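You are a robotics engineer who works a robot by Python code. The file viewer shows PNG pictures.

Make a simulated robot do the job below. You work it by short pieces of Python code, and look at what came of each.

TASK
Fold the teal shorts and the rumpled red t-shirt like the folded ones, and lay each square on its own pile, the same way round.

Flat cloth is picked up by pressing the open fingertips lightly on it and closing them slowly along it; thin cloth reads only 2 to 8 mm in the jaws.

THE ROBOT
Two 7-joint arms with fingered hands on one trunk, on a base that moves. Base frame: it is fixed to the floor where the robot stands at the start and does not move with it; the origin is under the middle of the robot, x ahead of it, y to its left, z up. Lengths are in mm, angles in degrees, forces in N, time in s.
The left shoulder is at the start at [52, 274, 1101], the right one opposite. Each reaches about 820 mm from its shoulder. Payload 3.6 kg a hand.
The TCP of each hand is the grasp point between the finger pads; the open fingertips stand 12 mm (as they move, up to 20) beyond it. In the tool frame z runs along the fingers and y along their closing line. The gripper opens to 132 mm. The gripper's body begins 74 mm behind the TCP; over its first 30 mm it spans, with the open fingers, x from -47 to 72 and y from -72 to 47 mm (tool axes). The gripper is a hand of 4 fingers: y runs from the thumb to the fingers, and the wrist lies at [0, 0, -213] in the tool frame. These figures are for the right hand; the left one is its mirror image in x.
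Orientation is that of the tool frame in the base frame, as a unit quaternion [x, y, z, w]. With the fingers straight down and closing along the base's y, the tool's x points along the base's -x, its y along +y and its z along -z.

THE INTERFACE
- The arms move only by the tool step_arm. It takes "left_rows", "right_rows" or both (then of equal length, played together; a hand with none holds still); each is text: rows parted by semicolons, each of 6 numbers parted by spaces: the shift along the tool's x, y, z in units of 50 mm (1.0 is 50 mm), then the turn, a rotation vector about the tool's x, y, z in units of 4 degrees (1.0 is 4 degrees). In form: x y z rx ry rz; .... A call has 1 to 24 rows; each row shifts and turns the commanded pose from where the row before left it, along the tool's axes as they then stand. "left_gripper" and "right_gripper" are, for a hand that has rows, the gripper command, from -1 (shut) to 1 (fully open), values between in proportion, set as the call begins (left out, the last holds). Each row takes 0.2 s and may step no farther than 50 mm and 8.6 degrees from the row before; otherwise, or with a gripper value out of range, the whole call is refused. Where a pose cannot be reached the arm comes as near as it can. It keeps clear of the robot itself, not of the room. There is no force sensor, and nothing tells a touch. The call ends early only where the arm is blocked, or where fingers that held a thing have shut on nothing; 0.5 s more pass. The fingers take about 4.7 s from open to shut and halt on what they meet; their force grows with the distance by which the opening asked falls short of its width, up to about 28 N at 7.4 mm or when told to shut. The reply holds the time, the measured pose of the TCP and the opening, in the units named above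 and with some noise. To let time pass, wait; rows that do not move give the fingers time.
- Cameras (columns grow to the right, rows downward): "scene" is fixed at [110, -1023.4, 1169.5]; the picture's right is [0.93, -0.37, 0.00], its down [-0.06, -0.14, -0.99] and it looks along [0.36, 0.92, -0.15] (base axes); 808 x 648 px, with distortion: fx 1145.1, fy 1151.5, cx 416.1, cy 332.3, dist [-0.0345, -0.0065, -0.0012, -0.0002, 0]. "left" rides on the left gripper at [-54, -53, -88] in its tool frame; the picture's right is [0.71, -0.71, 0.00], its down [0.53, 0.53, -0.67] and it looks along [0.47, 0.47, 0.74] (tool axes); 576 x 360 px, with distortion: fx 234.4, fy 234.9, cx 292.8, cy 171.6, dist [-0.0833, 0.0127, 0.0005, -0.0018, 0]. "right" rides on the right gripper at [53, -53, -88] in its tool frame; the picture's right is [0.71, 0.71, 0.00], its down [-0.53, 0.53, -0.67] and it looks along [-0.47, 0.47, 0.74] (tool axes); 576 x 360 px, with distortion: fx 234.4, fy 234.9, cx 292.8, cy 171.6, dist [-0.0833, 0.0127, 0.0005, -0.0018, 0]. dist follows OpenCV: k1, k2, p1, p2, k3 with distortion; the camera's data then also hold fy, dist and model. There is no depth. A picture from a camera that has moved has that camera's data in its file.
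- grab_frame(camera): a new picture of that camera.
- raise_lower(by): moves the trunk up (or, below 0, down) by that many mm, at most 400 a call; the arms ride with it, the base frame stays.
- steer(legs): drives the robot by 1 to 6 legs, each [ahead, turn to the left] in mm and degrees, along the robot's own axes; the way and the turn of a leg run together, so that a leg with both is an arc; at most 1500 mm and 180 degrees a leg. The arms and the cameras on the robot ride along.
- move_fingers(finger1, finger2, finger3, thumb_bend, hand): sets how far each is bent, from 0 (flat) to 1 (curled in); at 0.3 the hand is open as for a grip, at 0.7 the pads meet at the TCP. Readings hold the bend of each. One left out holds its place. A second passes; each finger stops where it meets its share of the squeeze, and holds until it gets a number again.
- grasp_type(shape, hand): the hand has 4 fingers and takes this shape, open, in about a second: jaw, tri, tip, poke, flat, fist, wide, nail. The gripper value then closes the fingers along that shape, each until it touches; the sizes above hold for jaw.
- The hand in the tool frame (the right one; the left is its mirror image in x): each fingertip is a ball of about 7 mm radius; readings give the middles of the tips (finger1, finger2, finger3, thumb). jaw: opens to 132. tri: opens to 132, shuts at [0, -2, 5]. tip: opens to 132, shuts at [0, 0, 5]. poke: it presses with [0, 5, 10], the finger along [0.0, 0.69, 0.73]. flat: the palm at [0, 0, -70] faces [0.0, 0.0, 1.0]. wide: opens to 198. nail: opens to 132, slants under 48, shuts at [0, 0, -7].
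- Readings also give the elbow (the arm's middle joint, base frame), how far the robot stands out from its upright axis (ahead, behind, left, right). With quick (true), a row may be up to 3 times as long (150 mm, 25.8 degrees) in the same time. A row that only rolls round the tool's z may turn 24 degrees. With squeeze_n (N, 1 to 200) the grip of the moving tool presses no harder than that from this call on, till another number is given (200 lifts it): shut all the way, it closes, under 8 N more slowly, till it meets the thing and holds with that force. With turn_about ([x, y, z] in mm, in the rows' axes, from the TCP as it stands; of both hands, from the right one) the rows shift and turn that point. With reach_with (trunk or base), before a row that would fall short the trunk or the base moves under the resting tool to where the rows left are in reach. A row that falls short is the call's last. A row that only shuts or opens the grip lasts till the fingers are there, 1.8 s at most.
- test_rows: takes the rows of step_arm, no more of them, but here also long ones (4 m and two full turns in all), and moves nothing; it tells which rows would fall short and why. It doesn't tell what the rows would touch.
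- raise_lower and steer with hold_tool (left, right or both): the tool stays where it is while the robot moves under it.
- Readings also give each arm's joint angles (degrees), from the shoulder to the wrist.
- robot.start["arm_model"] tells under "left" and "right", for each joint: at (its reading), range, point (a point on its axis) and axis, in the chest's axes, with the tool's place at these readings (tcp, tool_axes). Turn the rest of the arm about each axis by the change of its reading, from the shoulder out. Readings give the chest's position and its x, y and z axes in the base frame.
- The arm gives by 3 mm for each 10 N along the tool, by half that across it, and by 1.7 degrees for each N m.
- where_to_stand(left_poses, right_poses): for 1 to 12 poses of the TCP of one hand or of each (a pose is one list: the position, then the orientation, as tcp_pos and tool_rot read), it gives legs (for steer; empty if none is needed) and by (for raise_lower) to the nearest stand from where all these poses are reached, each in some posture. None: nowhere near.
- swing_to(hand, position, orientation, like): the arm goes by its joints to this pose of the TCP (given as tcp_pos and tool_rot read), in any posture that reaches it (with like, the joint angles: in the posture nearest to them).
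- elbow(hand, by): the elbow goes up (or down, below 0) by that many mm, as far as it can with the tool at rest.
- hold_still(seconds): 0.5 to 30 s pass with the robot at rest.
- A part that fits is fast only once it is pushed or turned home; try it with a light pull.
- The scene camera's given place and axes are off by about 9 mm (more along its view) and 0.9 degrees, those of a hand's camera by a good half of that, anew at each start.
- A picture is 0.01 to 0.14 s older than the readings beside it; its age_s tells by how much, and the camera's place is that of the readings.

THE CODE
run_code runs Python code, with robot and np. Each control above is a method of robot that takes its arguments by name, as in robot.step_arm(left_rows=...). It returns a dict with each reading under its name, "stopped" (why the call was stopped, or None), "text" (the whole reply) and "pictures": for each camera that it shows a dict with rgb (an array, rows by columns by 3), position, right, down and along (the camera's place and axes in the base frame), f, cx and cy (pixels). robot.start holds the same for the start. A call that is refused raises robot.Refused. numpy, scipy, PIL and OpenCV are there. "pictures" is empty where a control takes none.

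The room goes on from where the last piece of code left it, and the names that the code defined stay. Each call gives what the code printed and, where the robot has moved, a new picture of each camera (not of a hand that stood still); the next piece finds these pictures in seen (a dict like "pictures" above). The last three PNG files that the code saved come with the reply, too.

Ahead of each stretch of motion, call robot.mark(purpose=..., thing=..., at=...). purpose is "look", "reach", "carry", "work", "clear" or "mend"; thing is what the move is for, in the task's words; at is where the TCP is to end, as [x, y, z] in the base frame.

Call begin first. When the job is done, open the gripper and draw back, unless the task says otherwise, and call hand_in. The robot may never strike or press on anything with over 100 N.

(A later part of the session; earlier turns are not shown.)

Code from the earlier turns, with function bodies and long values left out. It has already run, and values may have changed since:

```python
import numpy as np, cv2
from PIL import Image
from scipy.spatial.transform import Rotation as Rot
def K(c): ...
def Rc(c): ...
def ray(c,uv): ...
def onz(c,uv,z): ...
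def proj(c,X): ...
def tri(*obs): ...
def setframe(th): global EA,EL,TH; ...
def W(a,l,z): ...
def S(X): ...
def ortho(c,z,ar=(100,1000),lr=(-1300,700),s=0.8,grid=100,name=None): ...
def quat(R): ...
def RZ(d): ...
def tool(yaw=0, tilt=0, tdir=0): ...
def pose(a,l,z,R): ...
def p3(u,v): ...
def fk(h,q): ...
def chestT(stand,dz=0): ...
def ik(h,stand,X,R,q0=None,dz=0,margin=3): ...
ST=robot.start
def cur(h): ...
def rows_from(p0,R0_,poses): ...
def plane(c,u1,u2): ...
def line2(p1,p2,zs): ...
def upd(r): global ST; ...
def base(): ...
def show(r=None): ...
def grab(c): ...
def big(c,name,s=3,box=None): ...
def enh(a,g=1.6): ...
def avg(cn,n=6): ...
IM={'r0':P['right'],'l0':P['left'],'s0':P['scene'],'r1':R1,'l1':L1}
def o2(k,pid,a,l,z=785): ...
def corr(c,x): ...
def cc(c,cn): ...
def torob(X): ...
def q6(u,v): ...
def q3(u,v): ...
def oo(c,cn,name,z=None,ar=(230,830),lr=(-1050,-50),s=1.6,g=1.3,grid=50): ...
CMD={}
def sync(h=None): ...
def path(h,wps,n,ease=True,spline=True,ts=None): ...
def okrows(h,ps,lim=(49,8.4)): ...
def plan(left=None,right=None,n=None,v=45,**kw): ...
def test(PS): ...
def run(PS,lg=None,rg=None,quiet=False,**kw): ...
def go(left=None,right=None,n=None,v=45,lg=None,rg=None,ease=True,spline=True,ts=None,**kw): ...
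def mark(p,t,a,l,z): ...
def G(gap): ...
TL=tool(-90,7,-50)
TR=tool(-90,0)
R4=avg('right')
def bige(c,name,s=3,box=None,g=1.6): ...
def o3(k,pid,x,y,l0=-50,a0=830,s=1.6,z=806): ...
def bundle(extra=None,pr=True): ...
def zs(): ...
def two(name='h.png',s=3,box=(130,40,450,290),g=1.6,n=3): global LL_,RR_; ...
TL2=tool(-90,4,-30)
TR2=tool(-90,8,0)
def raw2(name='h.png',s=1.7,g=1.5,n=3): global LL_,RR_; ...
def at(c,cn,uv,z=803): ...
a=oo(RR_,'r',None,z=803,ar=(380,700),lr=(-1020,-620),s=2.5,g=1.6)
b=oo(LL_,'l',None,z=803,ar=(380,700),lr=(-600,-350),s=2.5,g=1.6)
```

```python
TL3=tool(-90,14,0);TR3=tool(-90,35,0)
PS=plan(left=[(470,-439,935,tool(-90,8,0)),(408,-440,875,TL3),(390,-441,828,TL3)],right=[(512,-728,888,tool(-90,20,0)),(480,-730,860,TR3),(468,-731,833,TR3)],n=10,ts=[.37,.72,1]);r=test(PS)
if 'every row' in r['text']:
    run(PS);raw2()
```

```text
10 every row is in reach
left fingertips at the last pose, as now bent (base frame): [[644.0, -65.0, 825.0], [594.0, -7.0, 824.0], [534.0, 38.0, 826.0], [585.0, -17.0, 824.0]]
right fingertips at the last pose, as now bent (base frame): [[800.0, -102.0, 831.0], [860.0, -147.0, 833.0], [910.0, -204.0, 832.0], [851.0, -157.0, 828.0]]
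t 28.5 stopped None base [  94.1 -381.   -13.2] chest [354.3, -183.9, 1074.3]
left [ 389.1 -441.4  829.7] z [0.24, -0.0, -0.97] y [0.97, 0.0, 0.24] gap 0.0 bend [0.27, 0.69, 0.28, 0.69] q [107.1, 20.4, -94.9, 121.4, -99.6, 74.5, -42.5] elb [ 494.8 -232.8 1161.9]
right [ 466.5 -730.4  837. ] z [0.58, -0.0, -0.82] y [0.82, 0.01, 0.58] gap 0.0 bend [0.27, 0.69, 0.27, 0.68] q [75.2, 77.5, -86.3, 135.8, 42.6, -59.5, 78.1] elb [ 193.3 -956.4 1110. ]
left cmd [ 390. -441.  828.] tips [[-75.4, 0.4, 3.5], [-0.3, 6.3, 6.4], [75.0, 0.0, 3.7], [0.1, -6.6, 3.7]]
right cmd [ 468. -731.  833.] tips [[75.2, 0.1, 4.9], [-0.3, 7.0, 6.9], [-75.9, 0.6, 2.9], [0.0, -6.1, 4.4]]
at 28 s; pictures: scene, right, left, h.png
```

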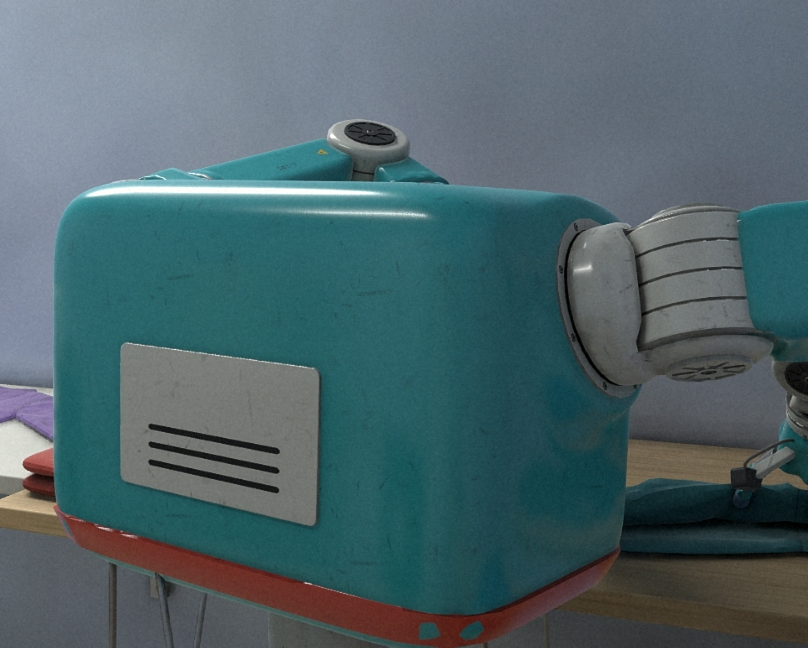

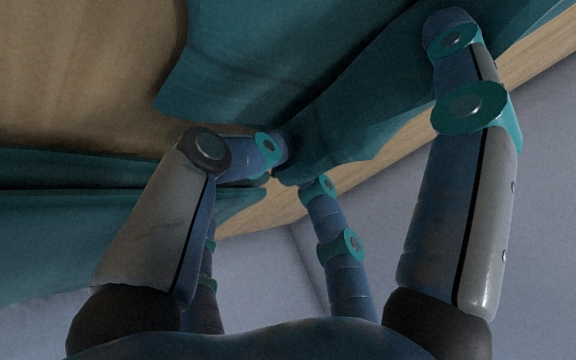

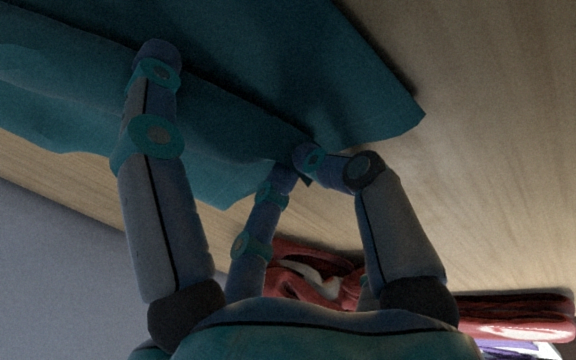

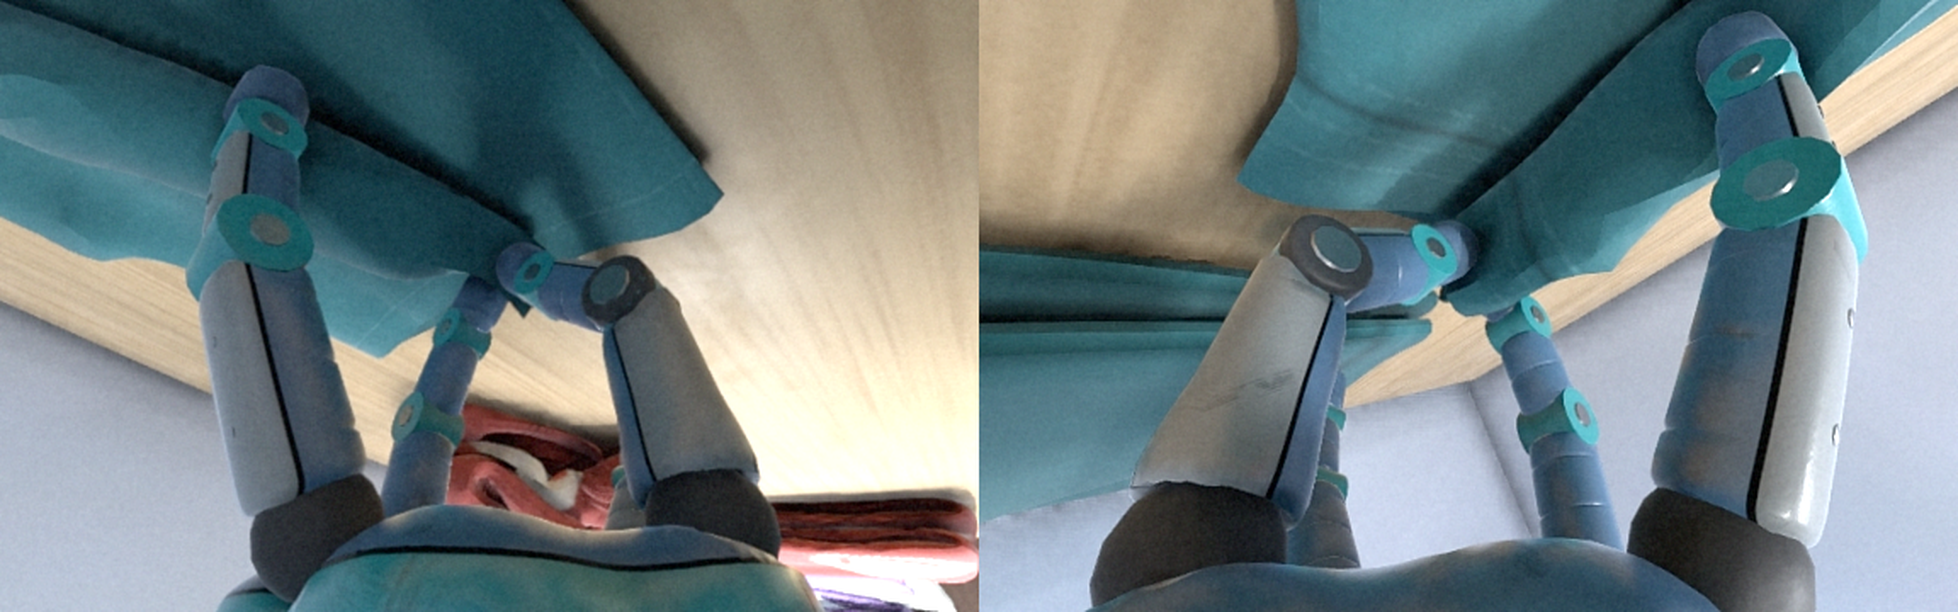

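```python
print('top inner hem',at(LL_,'l',(380/1.7,357/1.7),808),'near hem corner',at(LL_,'l',(722/1.7,194/1.7),810),'near waist',at(RR_,'r',((1238-979)/1.7,181/1.7),810))
upd(robot.move_fingers(thumb_bend=0.57,finger3=0.05,hand='right'))
upd(robot.move_fingers(thumb_bend=0.55,hand='left'));show();zs()
two()
```

```text
top inner hem [ 519.1 -418.3  808. ] near hem corner [ 333.4 -418.9  810. ] near waist [ 415.1 -745.6  810. ]
t 31.2 stopped None base [  94.1 -381.   -13.2] chest [354.6, -183.9, 1074.2]
left [ 389.3 -441.4  829.7] z [0.24, -0.0, -0.97] y [0.97, 0.0, 0.24] gap 65.2 bend [0.27, 1.0, 0.28, 0.4] q [107.1, 20.4, -94.8, 121.4, -99.5, 74.5, -42.6] elb [ 495.5 -232.  1162. ]
right [ 467.3 -731.   835.3] z [0.57, -0.0, -0.82] y [0.82, -0.0, 0.57] gap 64.0 bend [0.28, 1.0, 0.04, 0.58] q [75.0, 77.5, -86.3, 135.4, 42.9, -58.9, 78.1] elb [ 192.6 -957.  1109.9]
left cmd [ 390. -441.  828.] meas [ 389.3 -441.4  829.7] tipz [  3.5 -35.8   3.7   3.3] tipy [-33.5 -26. ] ballbottom [819.5 849.3 819.  813.2] gap 65.2
right cmd [ 468. -731.  833.] meas [ 467.3 -731.   835.3] tipz [  4.9 -36.2 -10.7   1.5] tipy [-33.7 -24.1] ballbottom [824.3 838.7 837.4 813.3] gap 64.0
at 31 s; pictures: scene, right, left, h.png
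```

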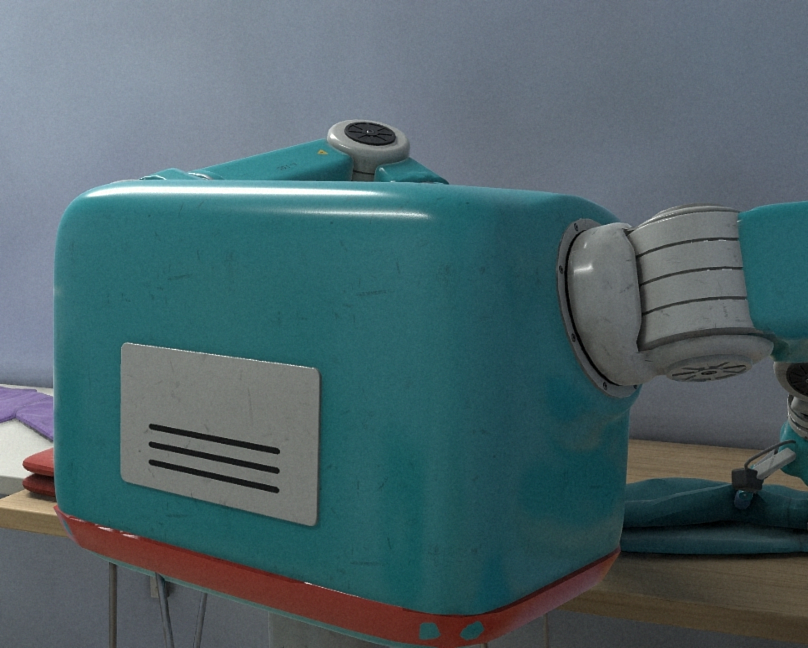

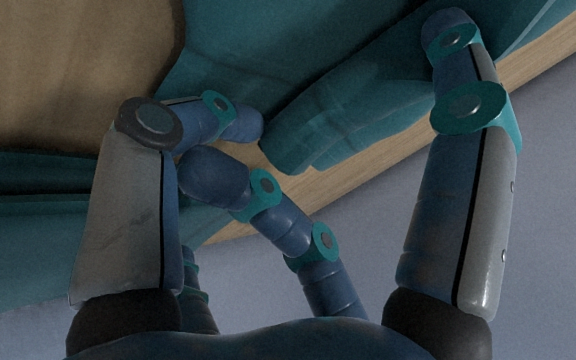

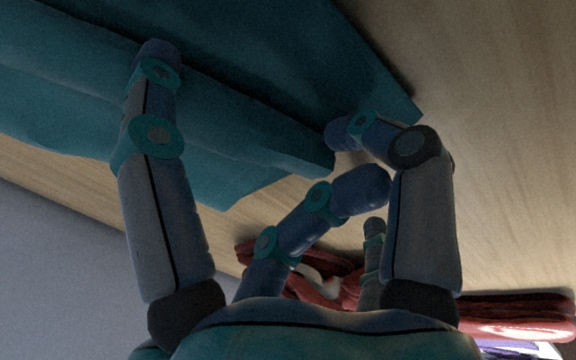

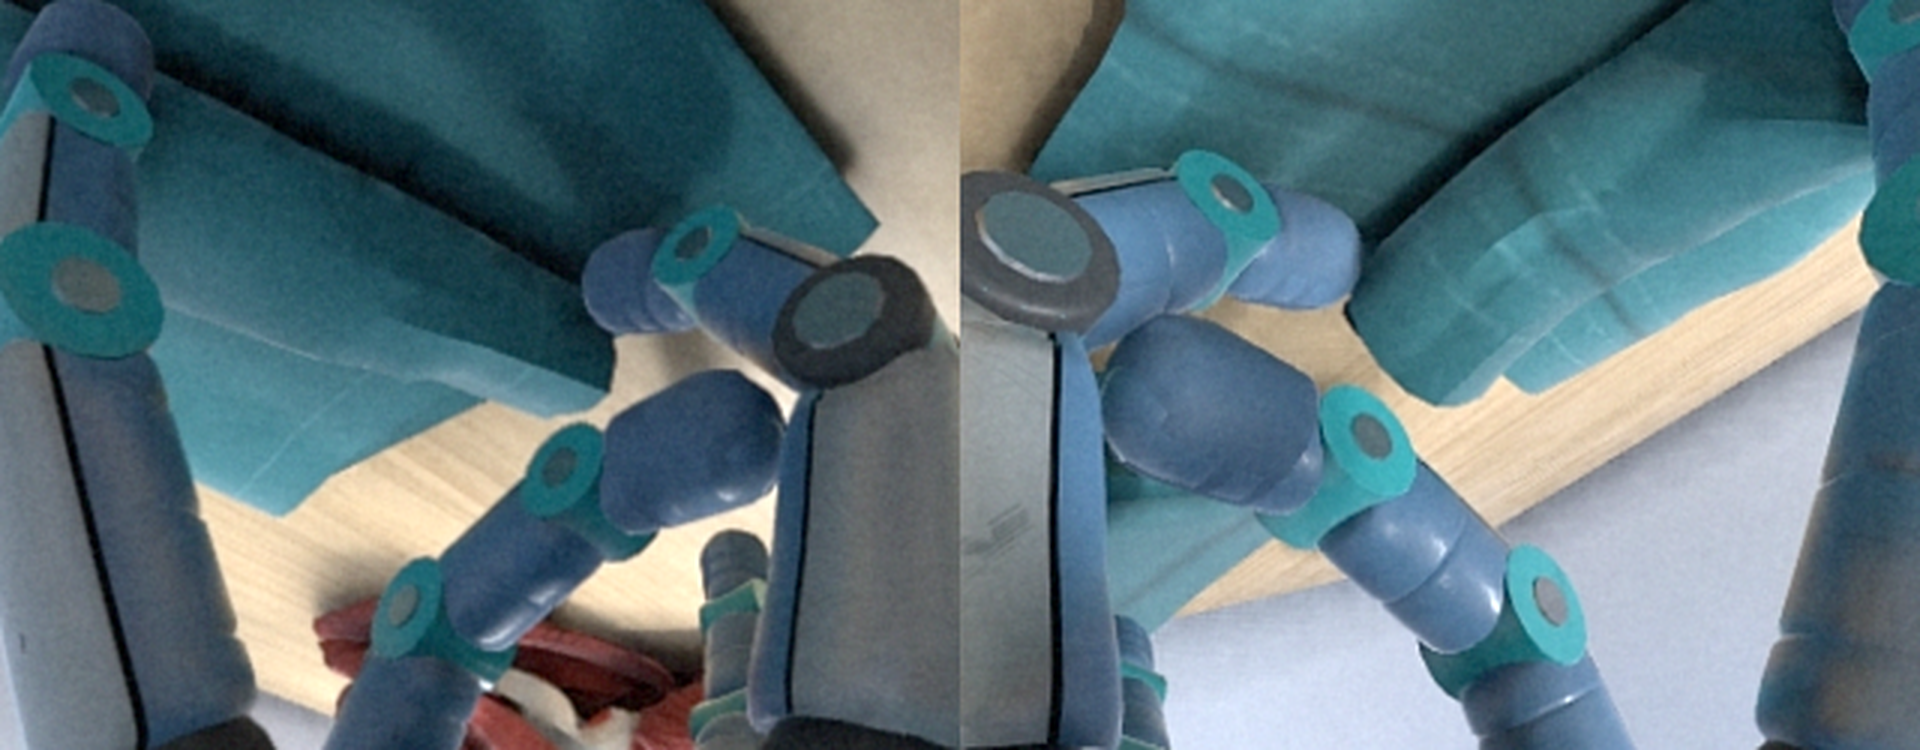

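```python
mark('mend','teal shorts',470,-441,860)
T0=tool(-90,0)
go(left=[(400,-441,862,tool(-90,8,0)),(470,-441,872,T0)],right=[(475,-729,866,tool(-90,22,0)),(535,-725,872,T0)],n=7,quiet=True);zs()
raw2()
a=oo(RR_,'r',None,z=812,ar=(320,600),lr=(-850,-600),s=3,g=1.6);b=oo(LL_,'l',None,z=812,ar=(320,600),lr=(-600,-350),s=3,g=1.6)
Image.fromarray(np.hstack([b,a])).save('o.png')
```

```text
left cmd [ 470. -441.  872.] meas [ 469.5 -441.2  873.5] tipz [  3.5 -35.8   3.7   0.4] tipy [-33.5 -26. ] ballbottom [863.2 902.4 862.6 866.2] gap 64.8
right cmd [ 535. -725.  872.] meas [ 533.9 -724.8  874.7] tipz [  4.9 -36.2 -10.7   1.5] tipy [-33.7 -24.1] ballbottom [862.7 903.9 878.6 866.2] gap 64.0
at 33 s; pictures: scene, right, left, h.png, o.png
```

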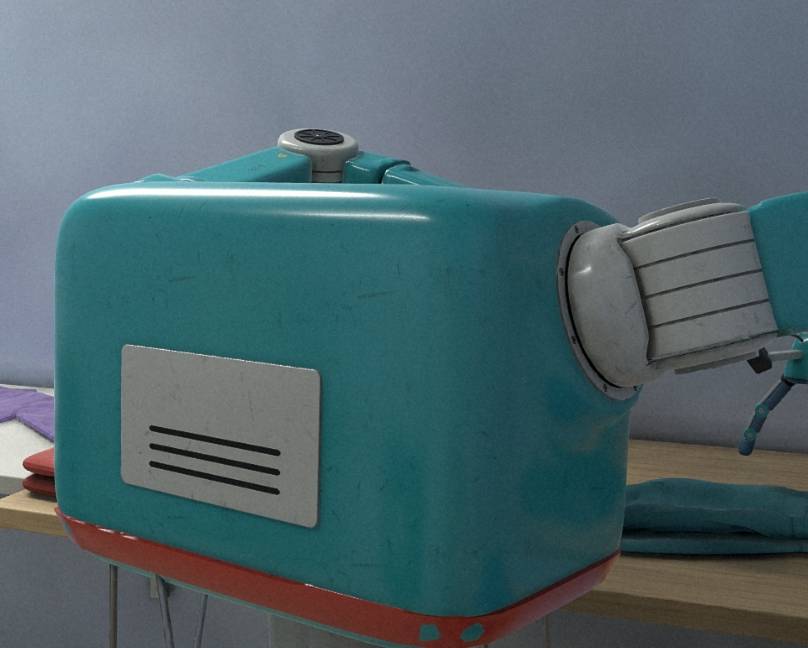

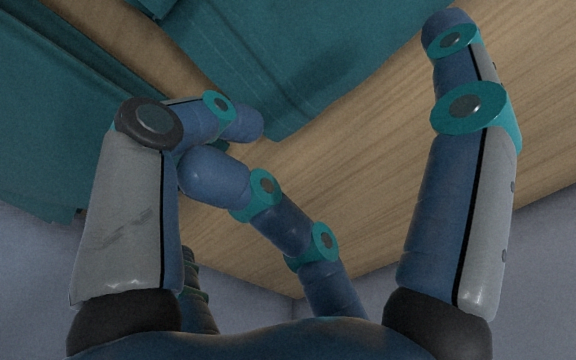

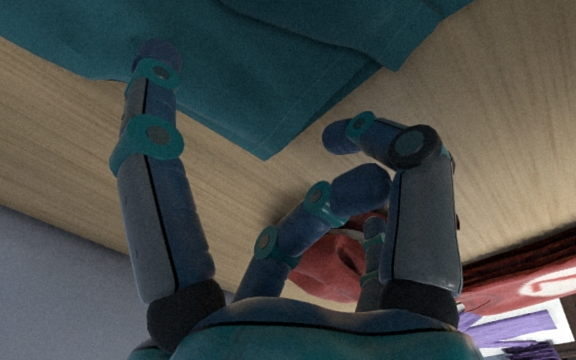

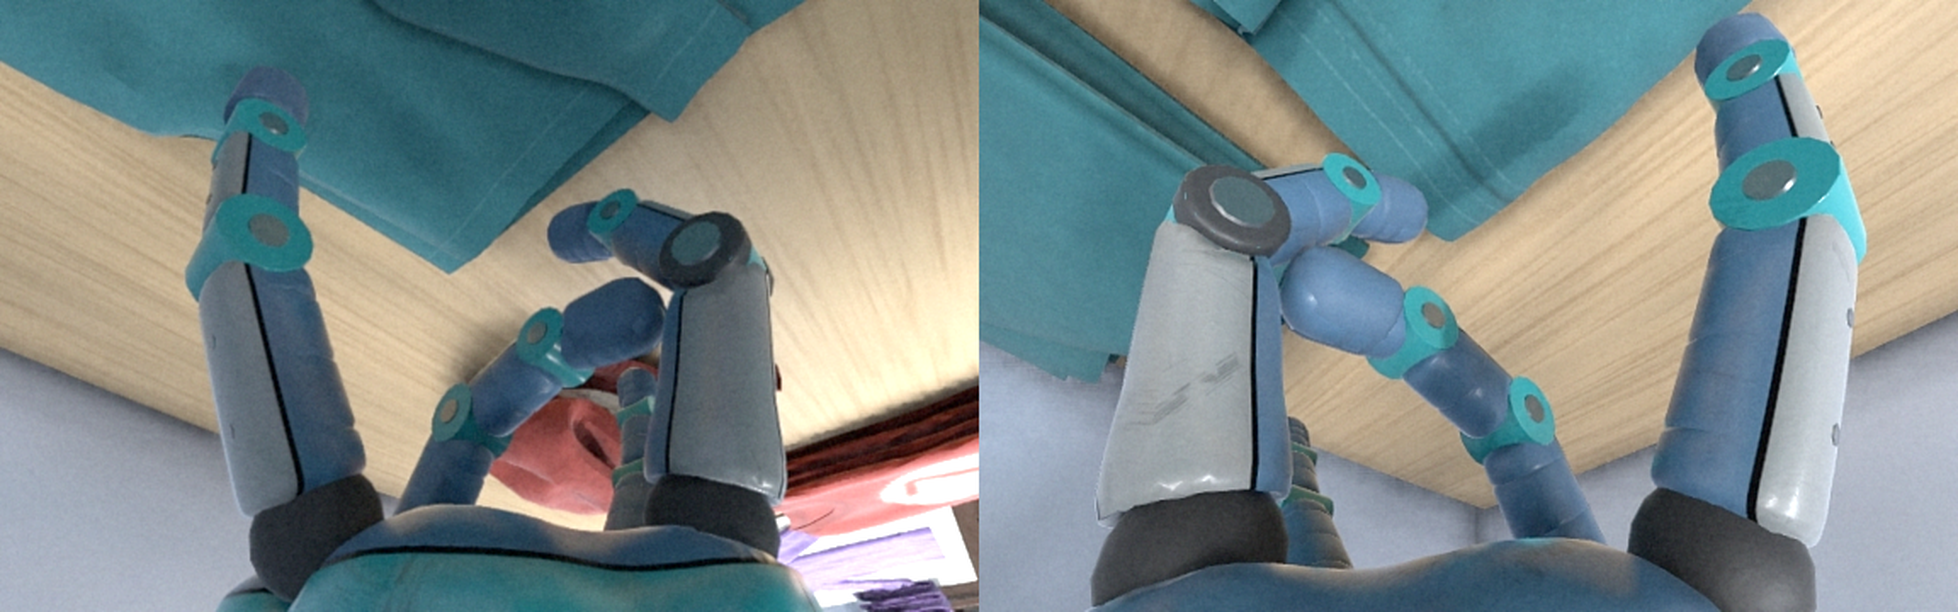

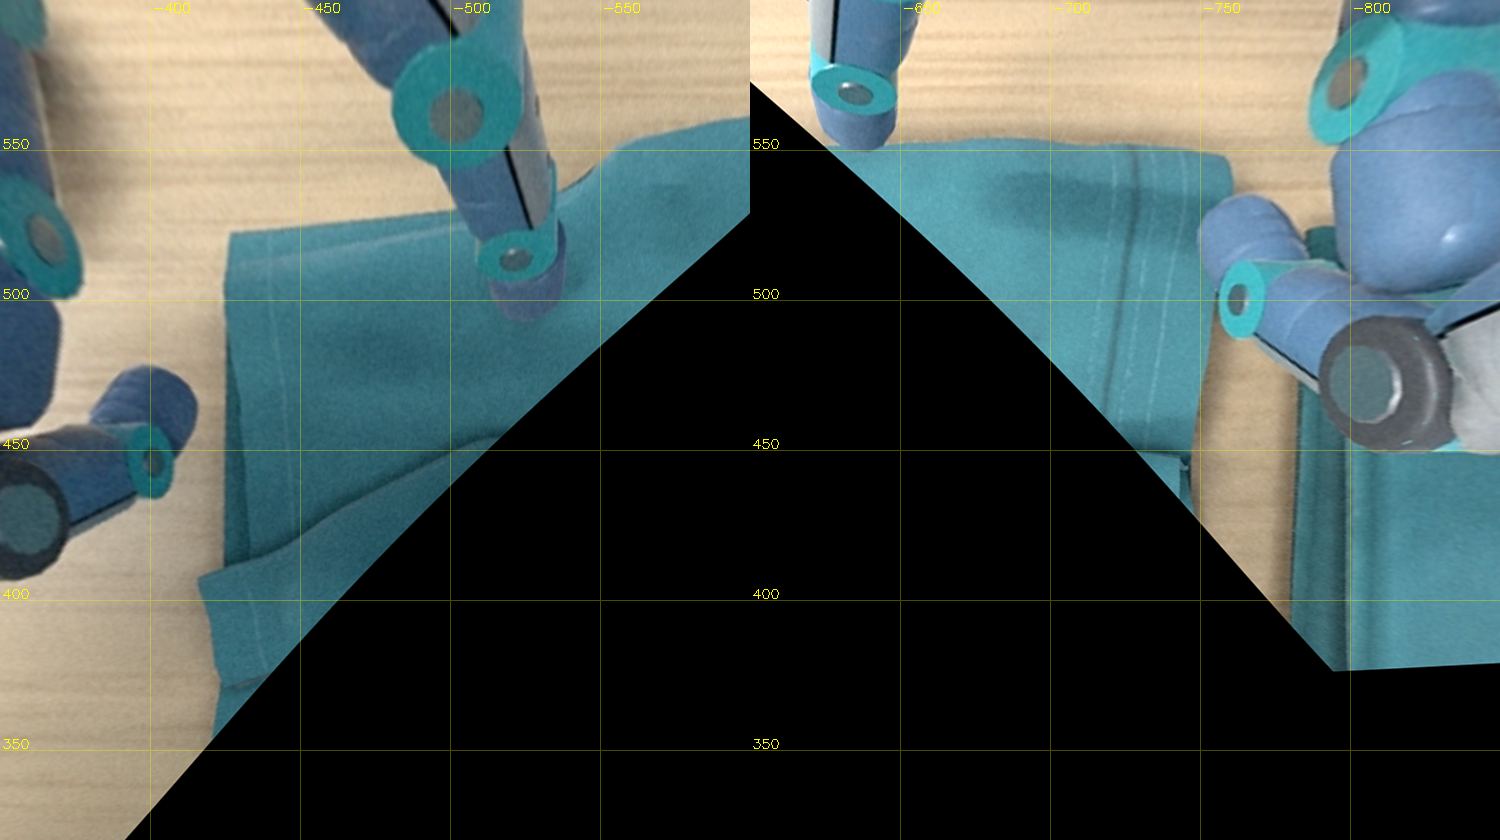

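```python
SS=avg('scene',3);bige(SS,'s.png',7,box=(600,440,808,580),g=1.8)
oo(SS,'s','o.png',z=820,ar=(280,620),lr=(-760,-450),s=3,g=1.8)
```

```text
at 33 s; pictures: s.png, o.png
```

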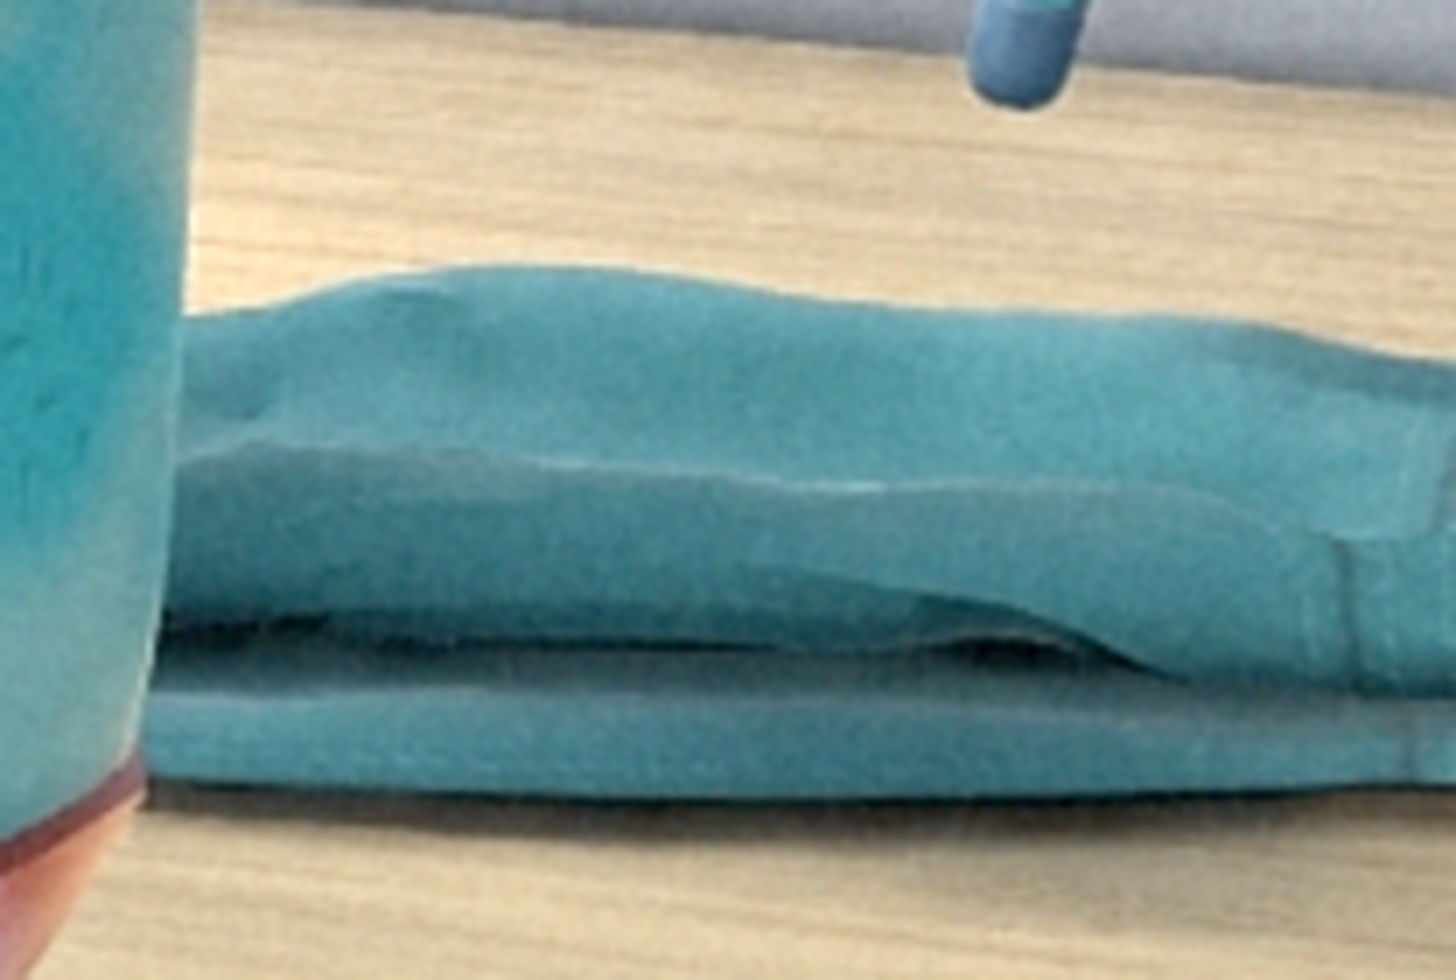

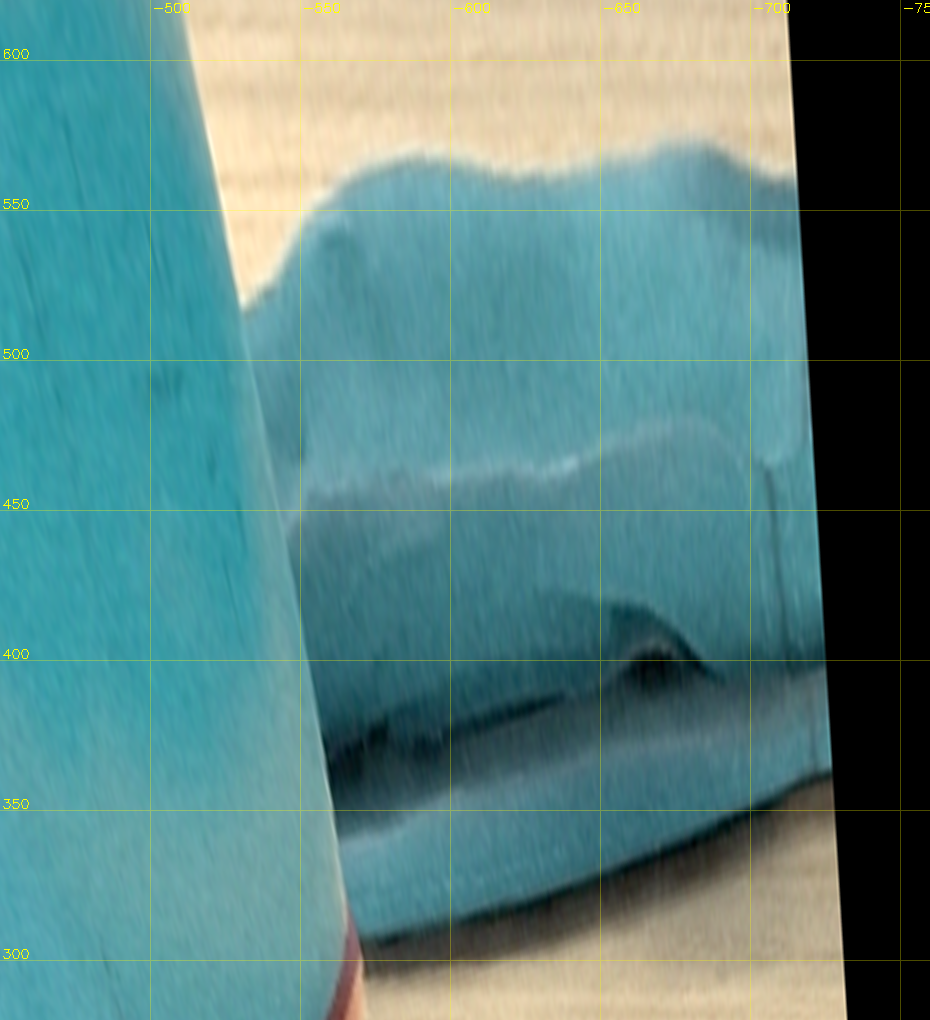

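```python
mark('mend','teal shorts',345,-441,826)
PS=plan(left=[(474,-443,822,T0),(465,-443,819.5,T0),(385,-443,820,T0),(345,-443,825,tool(-90,-4,0))],right=[(518,-716,824,T0),(505,-716,820.5,T0),(430,-716,821,T0),(388,-716,826,T0)],n=16,ts=[.25,.33,.75,1]);r=test(PS)
if 'every row' in r['text']:
    run(PS,quiet=True);zs();raw2()
    SS=avg('scene',3);bige(SS,'s.png',5,box=(600,440,808,580),g=1.8)
```

```text
16 every row is in reach
left fingertips at the last pose, as now bent (base frame): [[615.0, -100.0, 822.0], [538.0, -71.0, 865.0], [504.0, 3.0, 822.0], [541.0, -67.0, 827.0]]
right fingertips at the last pose, as now bent (base frame): [[733.0, -152.0, 823.0], [765.0, -228.0, 864.0], [859.0, -269.0, 839.0], [772.0, -220.0, 826.0]]
left cmd [ 345. -443.  825.] meas [ 344.5 -443.1  827. ] tipz [  3.5 -35.8   3.7   0.9] tipy [-33.5 -25.2] ballbottom [816.3 858.  816.5 820.9] gap 64.7
right cmd [ 388. -716.  826.] meas [ 386.8 -715.8  828. ] tipz [  4.9 -36.2  -8.4   1.7] tipy [-33.7 -24.1] ballbottom [816.  857.2 829.6 819.3] gap 64.0
at 37 s; pictures: scene, right, left, h.png, s.png
```

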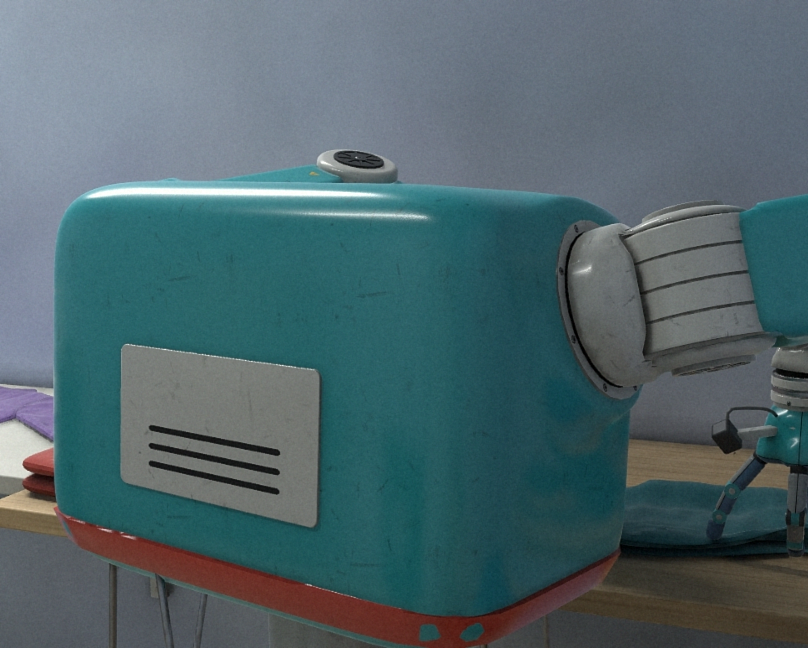

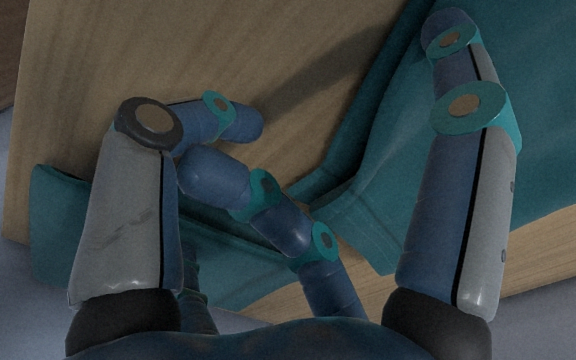

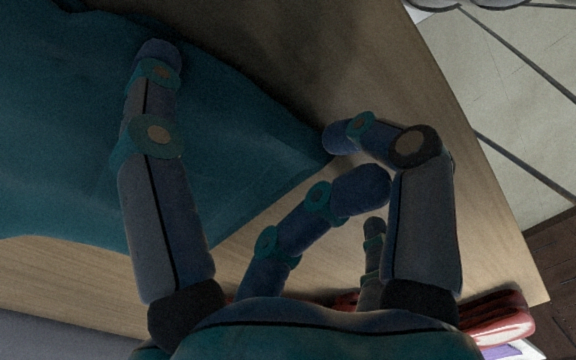

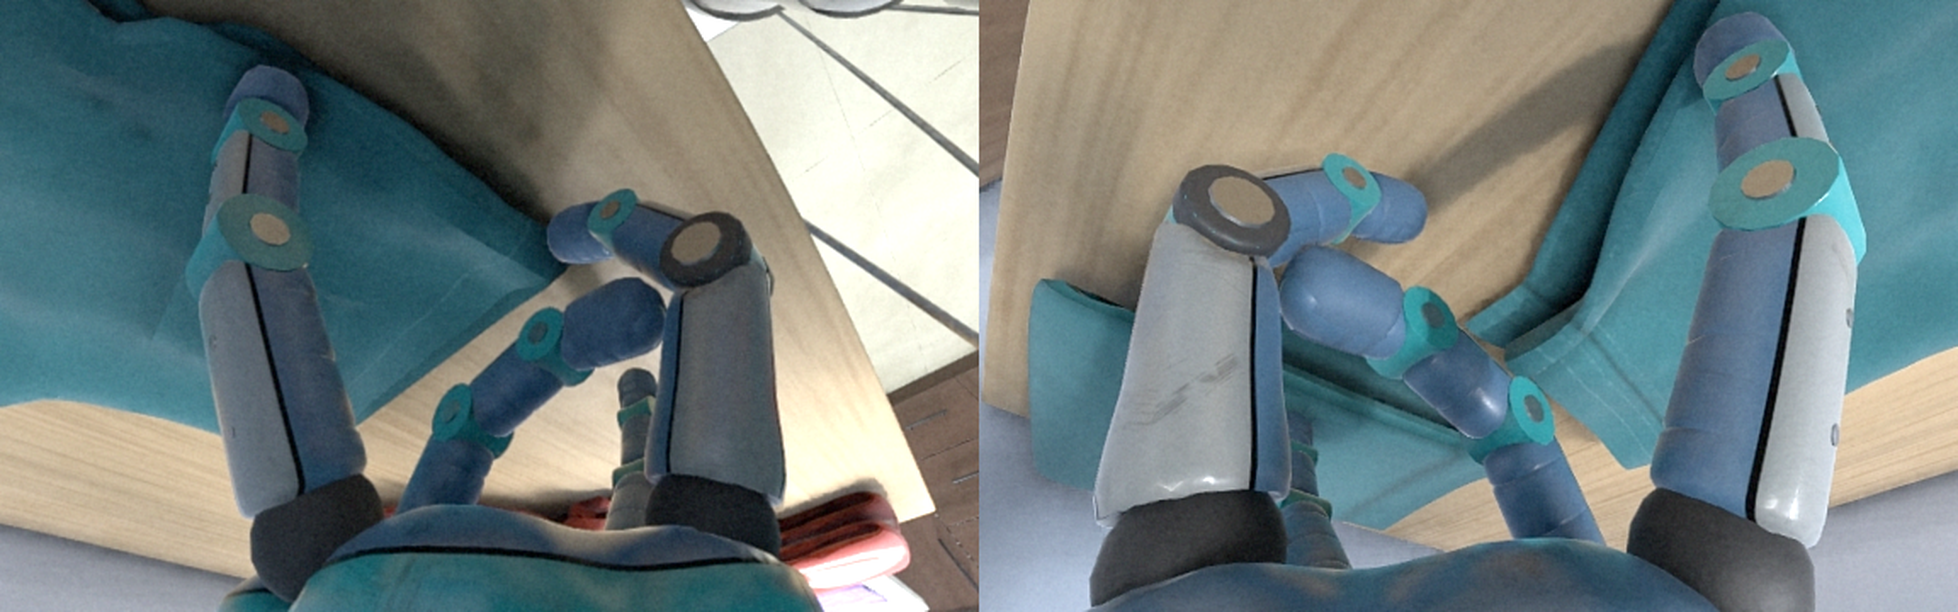

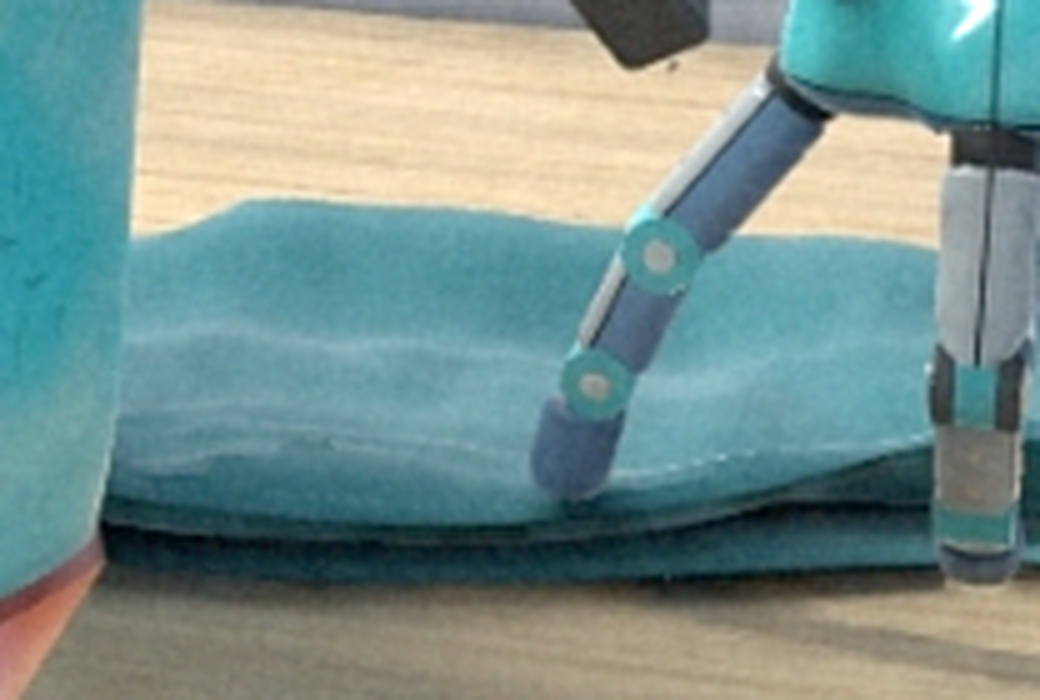

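```python
def RS(ax,d):
    v={'a':EA,'l':EL,'z':np.array([0,0,1.])}[ax];return Rot.from_rotvec(v*np.radians(d)).as_matrix()
PL=tool(0,20,180);PR=tool(-180,20,180)
def plc(R,turn,roll): return RS('l',-roll)@RZ(turn)@R
print(S(plc(PL,90,45)[:,2]*100))
def chain(h,st,poses,q0=None):
    q=q0 or ST[h+'_joint angles'];out=[]
    for a,l,z,R in poses:
        q,e=ik(h,st,W(a,l,z),R,q);Rc_,tc=chestT(st);el=S(Rc_@fk(h,q)[2][3]+tc)
        print('   ',h,(a,l,z),'err',round(e),q.round(),'elbow',el.round())
for st in [(45,-330,-58),(55,-325,-48)]:
    print(st)
    chain('left',st,[(532,-558,818,PL),(560,-690,1040,plc(PL,45,0)),(515,-810,1010,plc(PL,90,0)),(350,-810,850,plc(PL,90,45))],[110,40,-85,90,-70,85,20])
    chain('right',st,[(402,-556,818,PR),(468,-782,1040,plc(PR,45,0)),(515,-940,1010,plc(PR,90,0)),(350,-940,850,plc(PR,90,45))],[100,40,-80,70,100,-90,120])
a=oo(RR_,'r',None,z=812,ar=(280,600),lr=(-1050,-600),s=2.2,g=1.6);b=oo(LL_,'l',None,z=812,ar=(280,600),lr=(-650,-380),s=2.2,g=1.6)
Image.fromarray(np.hstack([b,a])).save('o.png')
```

```text
[ 66.4 -34.2 -66.4]
(45, -330, -58)
    left (532, -558, 818) err 0 [ 82.  71. -90.  96. -64.  68.   1.] elbow [ 617. -286. 1115.]
    left (560, -690, 1040) err 0 [106.  60. -88.  69. -55.  81.  43.] elbow [ 576. -353. 1205.]
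    left (515, -810, 1010) err 0 [111.  39. -98.  56. -63.  68.  94.] elbow [ 507. -448. 1206.]
    left (350, -810, 850) err 0 [ 110.    4. -112.   70. -107.   78.  144.] elbow [ 357. -538. 1140.]
    right (402, -556, 818) err 30 [106. -20. -90.  32. 111. -90. 102.] elbow [ 146. -594. 1080.]
    right (468, -782, 1040) err 76 [121. -10. -88.  11.  99. -90.  29.] elbow [ 135. -610. 1167.]
    right (515, -940, 1010) err 104 [110.  -3. -89.  11.  91. -61. -22.] elbow [ 117. -667. 1134.]
    right (350, -940, 850) err 68 [ 88.   3.   6.   5.  30. -56. -46.] elbow [  64. -742. 1069.]
(55, -325, -48)
    left (532, -558, 818) err 0 [ 84.  52. -86.  82. -65.  74.  -1.] elbow [ 597. -278. 1092.]
    left (560, -690, 1040) err 0 [107.  38. -84.  48. -57.  86.  36.] elbow [ 534. -364. 1191.]
    left (515, -810, 1010) err 2 [111.   8. -95.  11. -57.  78.  74.] elbow [ 409. -469. 1156.]
    left (350, -810, 850) err 0 [ 109.  -12. -108.   48. -108.   75.  130.] elbow [ 322. -495. 1102.]
    right (402, -556, 818) err 0 [  99.  -14.  -83.   33.  102. -100.  107.] elbow [ 194. -610. 1063.]
    right (468, -782, 1040) err 44 [ 117.   -2.  -87.   11.   95. -100.   29.] elbow [ 182. -632. 1171.]
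    right (515, -940, 1010) err 69 [108.   6. -88.  11.  88. -71. -22.] elbow [ 164. -692. 1142.]
    right (350, -940, 850) err 103 [ 86.  16.   7.   5.  33. -68. -49.] elbow [ 101. -780. 1074.]
at 37 s; pictures: o.png
```

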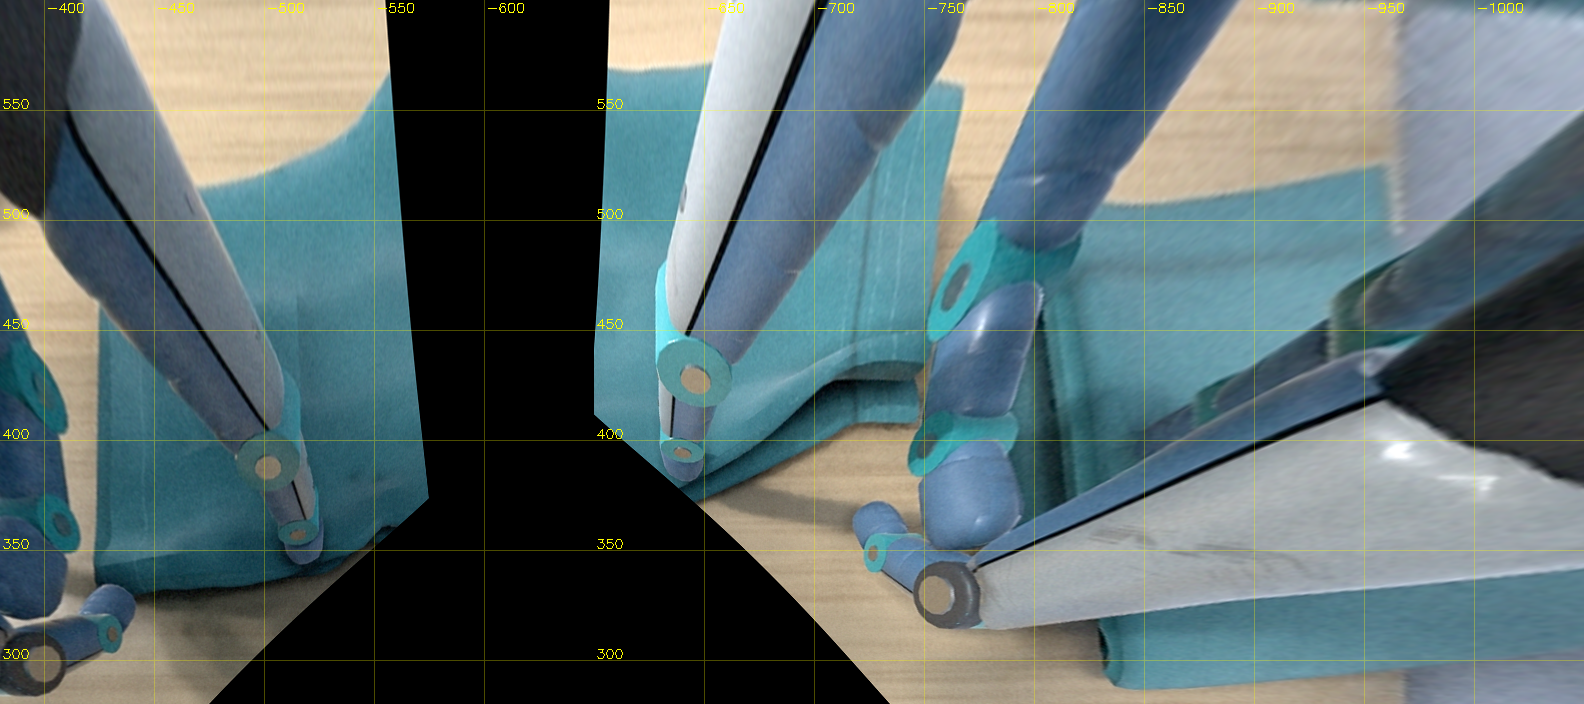

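```python
def virt(st,a,l,z,R):
    # map a pose meant for stand st into the present stand
    a0,l0,h0=base();d=RZ(h0-st[2])@np.array([a-st[0],l-st[1],0])
    return (a0+d[0],l0+d[1],z,RZ(h0-st[2])@R)
def vtest(st,left=None,right=None):
    kw={}
    for h,w in (('left',left),('right',right)):
        if w: kw[h+'_rows']=rows_from(*CMD[h],[(W(*v[:3]),v[3]) for v in [virt(st,*x) for x in w]])
    r=robot.test_rows(**kw);return ' | '.join(x for x in r['text'].split('\n') if 'fingertips' not in x).replace('; with reach_with the robot looks for a place from which the rows are in reach','')
Sc=cc(SS,'s')
for uv in [(400,187),(120,182),(625,300),(620,555)]:
    o,d=ray(Sc,uv);a,l,hd=base();print(uv,[torob(o+d*t).round() for t in (650,750,850,950)])
for st in [(80,-350,-30),(72,-340,-38),(64,-337,-46)]:
  for tl,roll in [(20,35),(30,25),(30,45)]:
    pl=tool(0,tl,180);pr=tool(-180,tl,180)
    print(st,tl,roll)
    print('  L',vtest(st,left=[(560,-600,1040,plc(pl,45,0)),(500,-810,1010,plc(pl,90,roll)),(350,-810,850,plc(pl,90,roll))]))
    print('  R',vtest(st,right=[(420,-750,1040,plc(pr,45,0)),(500,-940,1010,plc(pr,90,45)),(350,-940,850,plc(pr,90,roll))]))
```

```text
(400, 187) [array([-138., -174., 1153.]), array([ -57., -115., 1150.]), array([  24.,  -56., 1148.]), array([ 105.,    3., 1145.])]
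(120, 182) [array([-243.,  -61., 1157.]), array([-178.,   15., 1155.]), array([-113.,   92., 1153.]), array([ -49.,  168., 1151.])]
(625, 300) [array([ -78., -285., 1091.]), array([  12., -243., 1078.]), array([ 102., -202., 1066.]), array([ 192., -160., 1054.])]
(620, 555) [array([-106., -299.,  954.]), array([ -21., -260.,  921.]), array([  65., -220.,  888.]), array([ 151., -181.,  854.])]
(80, -350, -30) 20 35
  L left hand would fall short: row 2, 3 (row 2: the arm would meet the robot's body; short by 60.0 mm and 15.0 degrees; no clear posture reaches the last pose from here)
  R every row is in reach
(80, -350, -30) 30 25
  L left hand would fall short: row 2, 3 (row 2: the arm would meet the robot's body; short by 34.0 mm and 8.0 degrees; no clear posture reaches the last pose from here; it does with the tool turned by [-12.0, -24.0, -13.0] degrees about the base axes)
  R every row is in reach
(80, -350, -30) 30 45
  L left hand would fall short: row 2, 3 (row 2: the arm would meet the robot's body; short by 28.0 mm and 8.0 degrees; no clear posture reaches the last pose from here; it does with the tool turned by [-20.0, 1.0, -22.0] degrees about the base axes)
  R every row is in reach
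(72, -340, -38) 20 35
  L left hand would fall short: row 2, 3 (row 2: the arm would meet the robot's body; short by 21.0 mm and 5.0 degrees; no clear posture reaches the last pose from here; it does with the tool turned by [-23.0, -6.0, -18.0] degrees about the base axes)
  R every row is in reach
(72, -340, -38) 30 25
  L left hand would fall short: row 3 (row 3: the arm would meet the robot's body; short by 66.0 mm and 0.0 degrees; the last pose is in reach with the trunk moved by -300.0 mm)
  R every row is in reach
(72, -340, -38) 30 45
  L left hand would fall short: row 3 (row 3: the arm would meet the robot's body; short by 141.0 mm and 0.0 degrees; no clear posture reaches the last pose from here; it does with the tool turned by [-7.0, -20.0, -21.0] degrees about the base axes)
  R every row is in reach
(64, -337, -46) 20 35
  L left hand would fall short: row 3 (row 3: the arm would meet the robot's body; short by 44.0 mm and 0.0 degrees; the last pose is in reach with the trunk moved by -250.0 mm)
  R right hand would fall short: row 1 (row 1: the arm would meet the robot's body; short by 9.0 mm and 1.0 degrees; another posture of the arm reaches the last pose)
(64, -337, -46) 30 25
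  L every row is in reach
  R right hand would fall short: row 1, 2 (row 1: the arm would meet the robot's body; short by 30.0 mm and 3.0 degrees; another posture of the arm reaches the last pose)
(64, -337, -46) 30 45
  L every row is in reach
  R right hand would fall short: row 1, 2 (row 1: the arm would meet the robot's body; short by 30.0 mm and 3.0 degrees; another posture of the arm reaches the last pose)
at 37 s; pictures: scene
```

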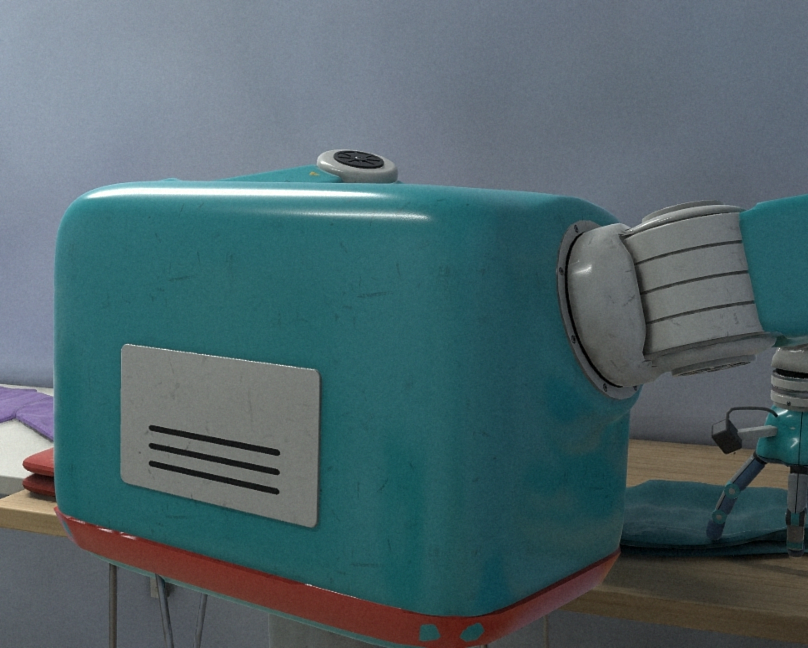

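```python
b=base()
for tl in (0,10,20):
    pl=tool(0,tl,180);pr=tool(-180,tl,180)
    print(tl,vtest(b,left=[(450,-480,900,tool(-45,0)),(535,-560,880,pl),(535,-560,818,pl)],right=[(400,-660,900,tool(-135,0)),(400,-557,880,pr),(400,-557,818,pr)]))
pl=tool(0,10,180);pr=tool(-180,10,180)
pre_l=[(450,-480,900,tool(-45,0)),(535,-560,880,pl),(535,-560,1030,pl)];pre_r=[(400,-660,900,tool(-135,0)),(400,-557,880,pr),(400,-557,1030,pr)]
for st in [(64,-337,-44),(60,-335,-50)]:
  for tl,roll in [(25,35),(30,45),(35,45)]:
    pl2=tool(0,tl,180);pr2=tool(-180,tl,180)
    L=[virt(st,*x) for x in [(440,-720,1030,plc(pl2,75,20)),(500,-810,1010,plc(pl2,90,roll)),(420,-810,930,plc(pl2,90,roll)),(345,-810,850,plc(pl2,90,roll))]]
    R_=[virt(st,*x) for x in [(405,-850,1030,plc(pr2,75,20)),(500,-942,1010,plc(pr2,90,roll)),(420,-942,930,plc(pr2,90,roll)),(345,-942,850,plc(pr2,90,roll))]]
    print(st,tl,roll,vtest(b,left=pre_l+L,right=pre_r+R_))
```

```text
0 every row is in reach
10 every row is in reach
20 every row is in reach
(64, -337, -44) 25 35 left hand would fall short: row 7 (row 7: the arm would meet the robot's body; short by 49.0 mm and 0.0 degrees; the last pose is in reach with the trunk moved by -250.0 mm)
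(64, -337, -44) 30 45 left hand would fall short: row 7 (row 7: the arm would meet the robot's body; short by 37.0 mm and 0.0 degrees; the last pose is in reach with the trunk moved by -300.0 mm)
(64, -337, -44) 35 45 every row is in reach
(60, -335, -50) 25 35 every row is in reach
(60, -335, -50) 30 45 every row is in reach
(60, -335, -50) 35 45 every row is in reach
at 37 s; pictures: scene
```

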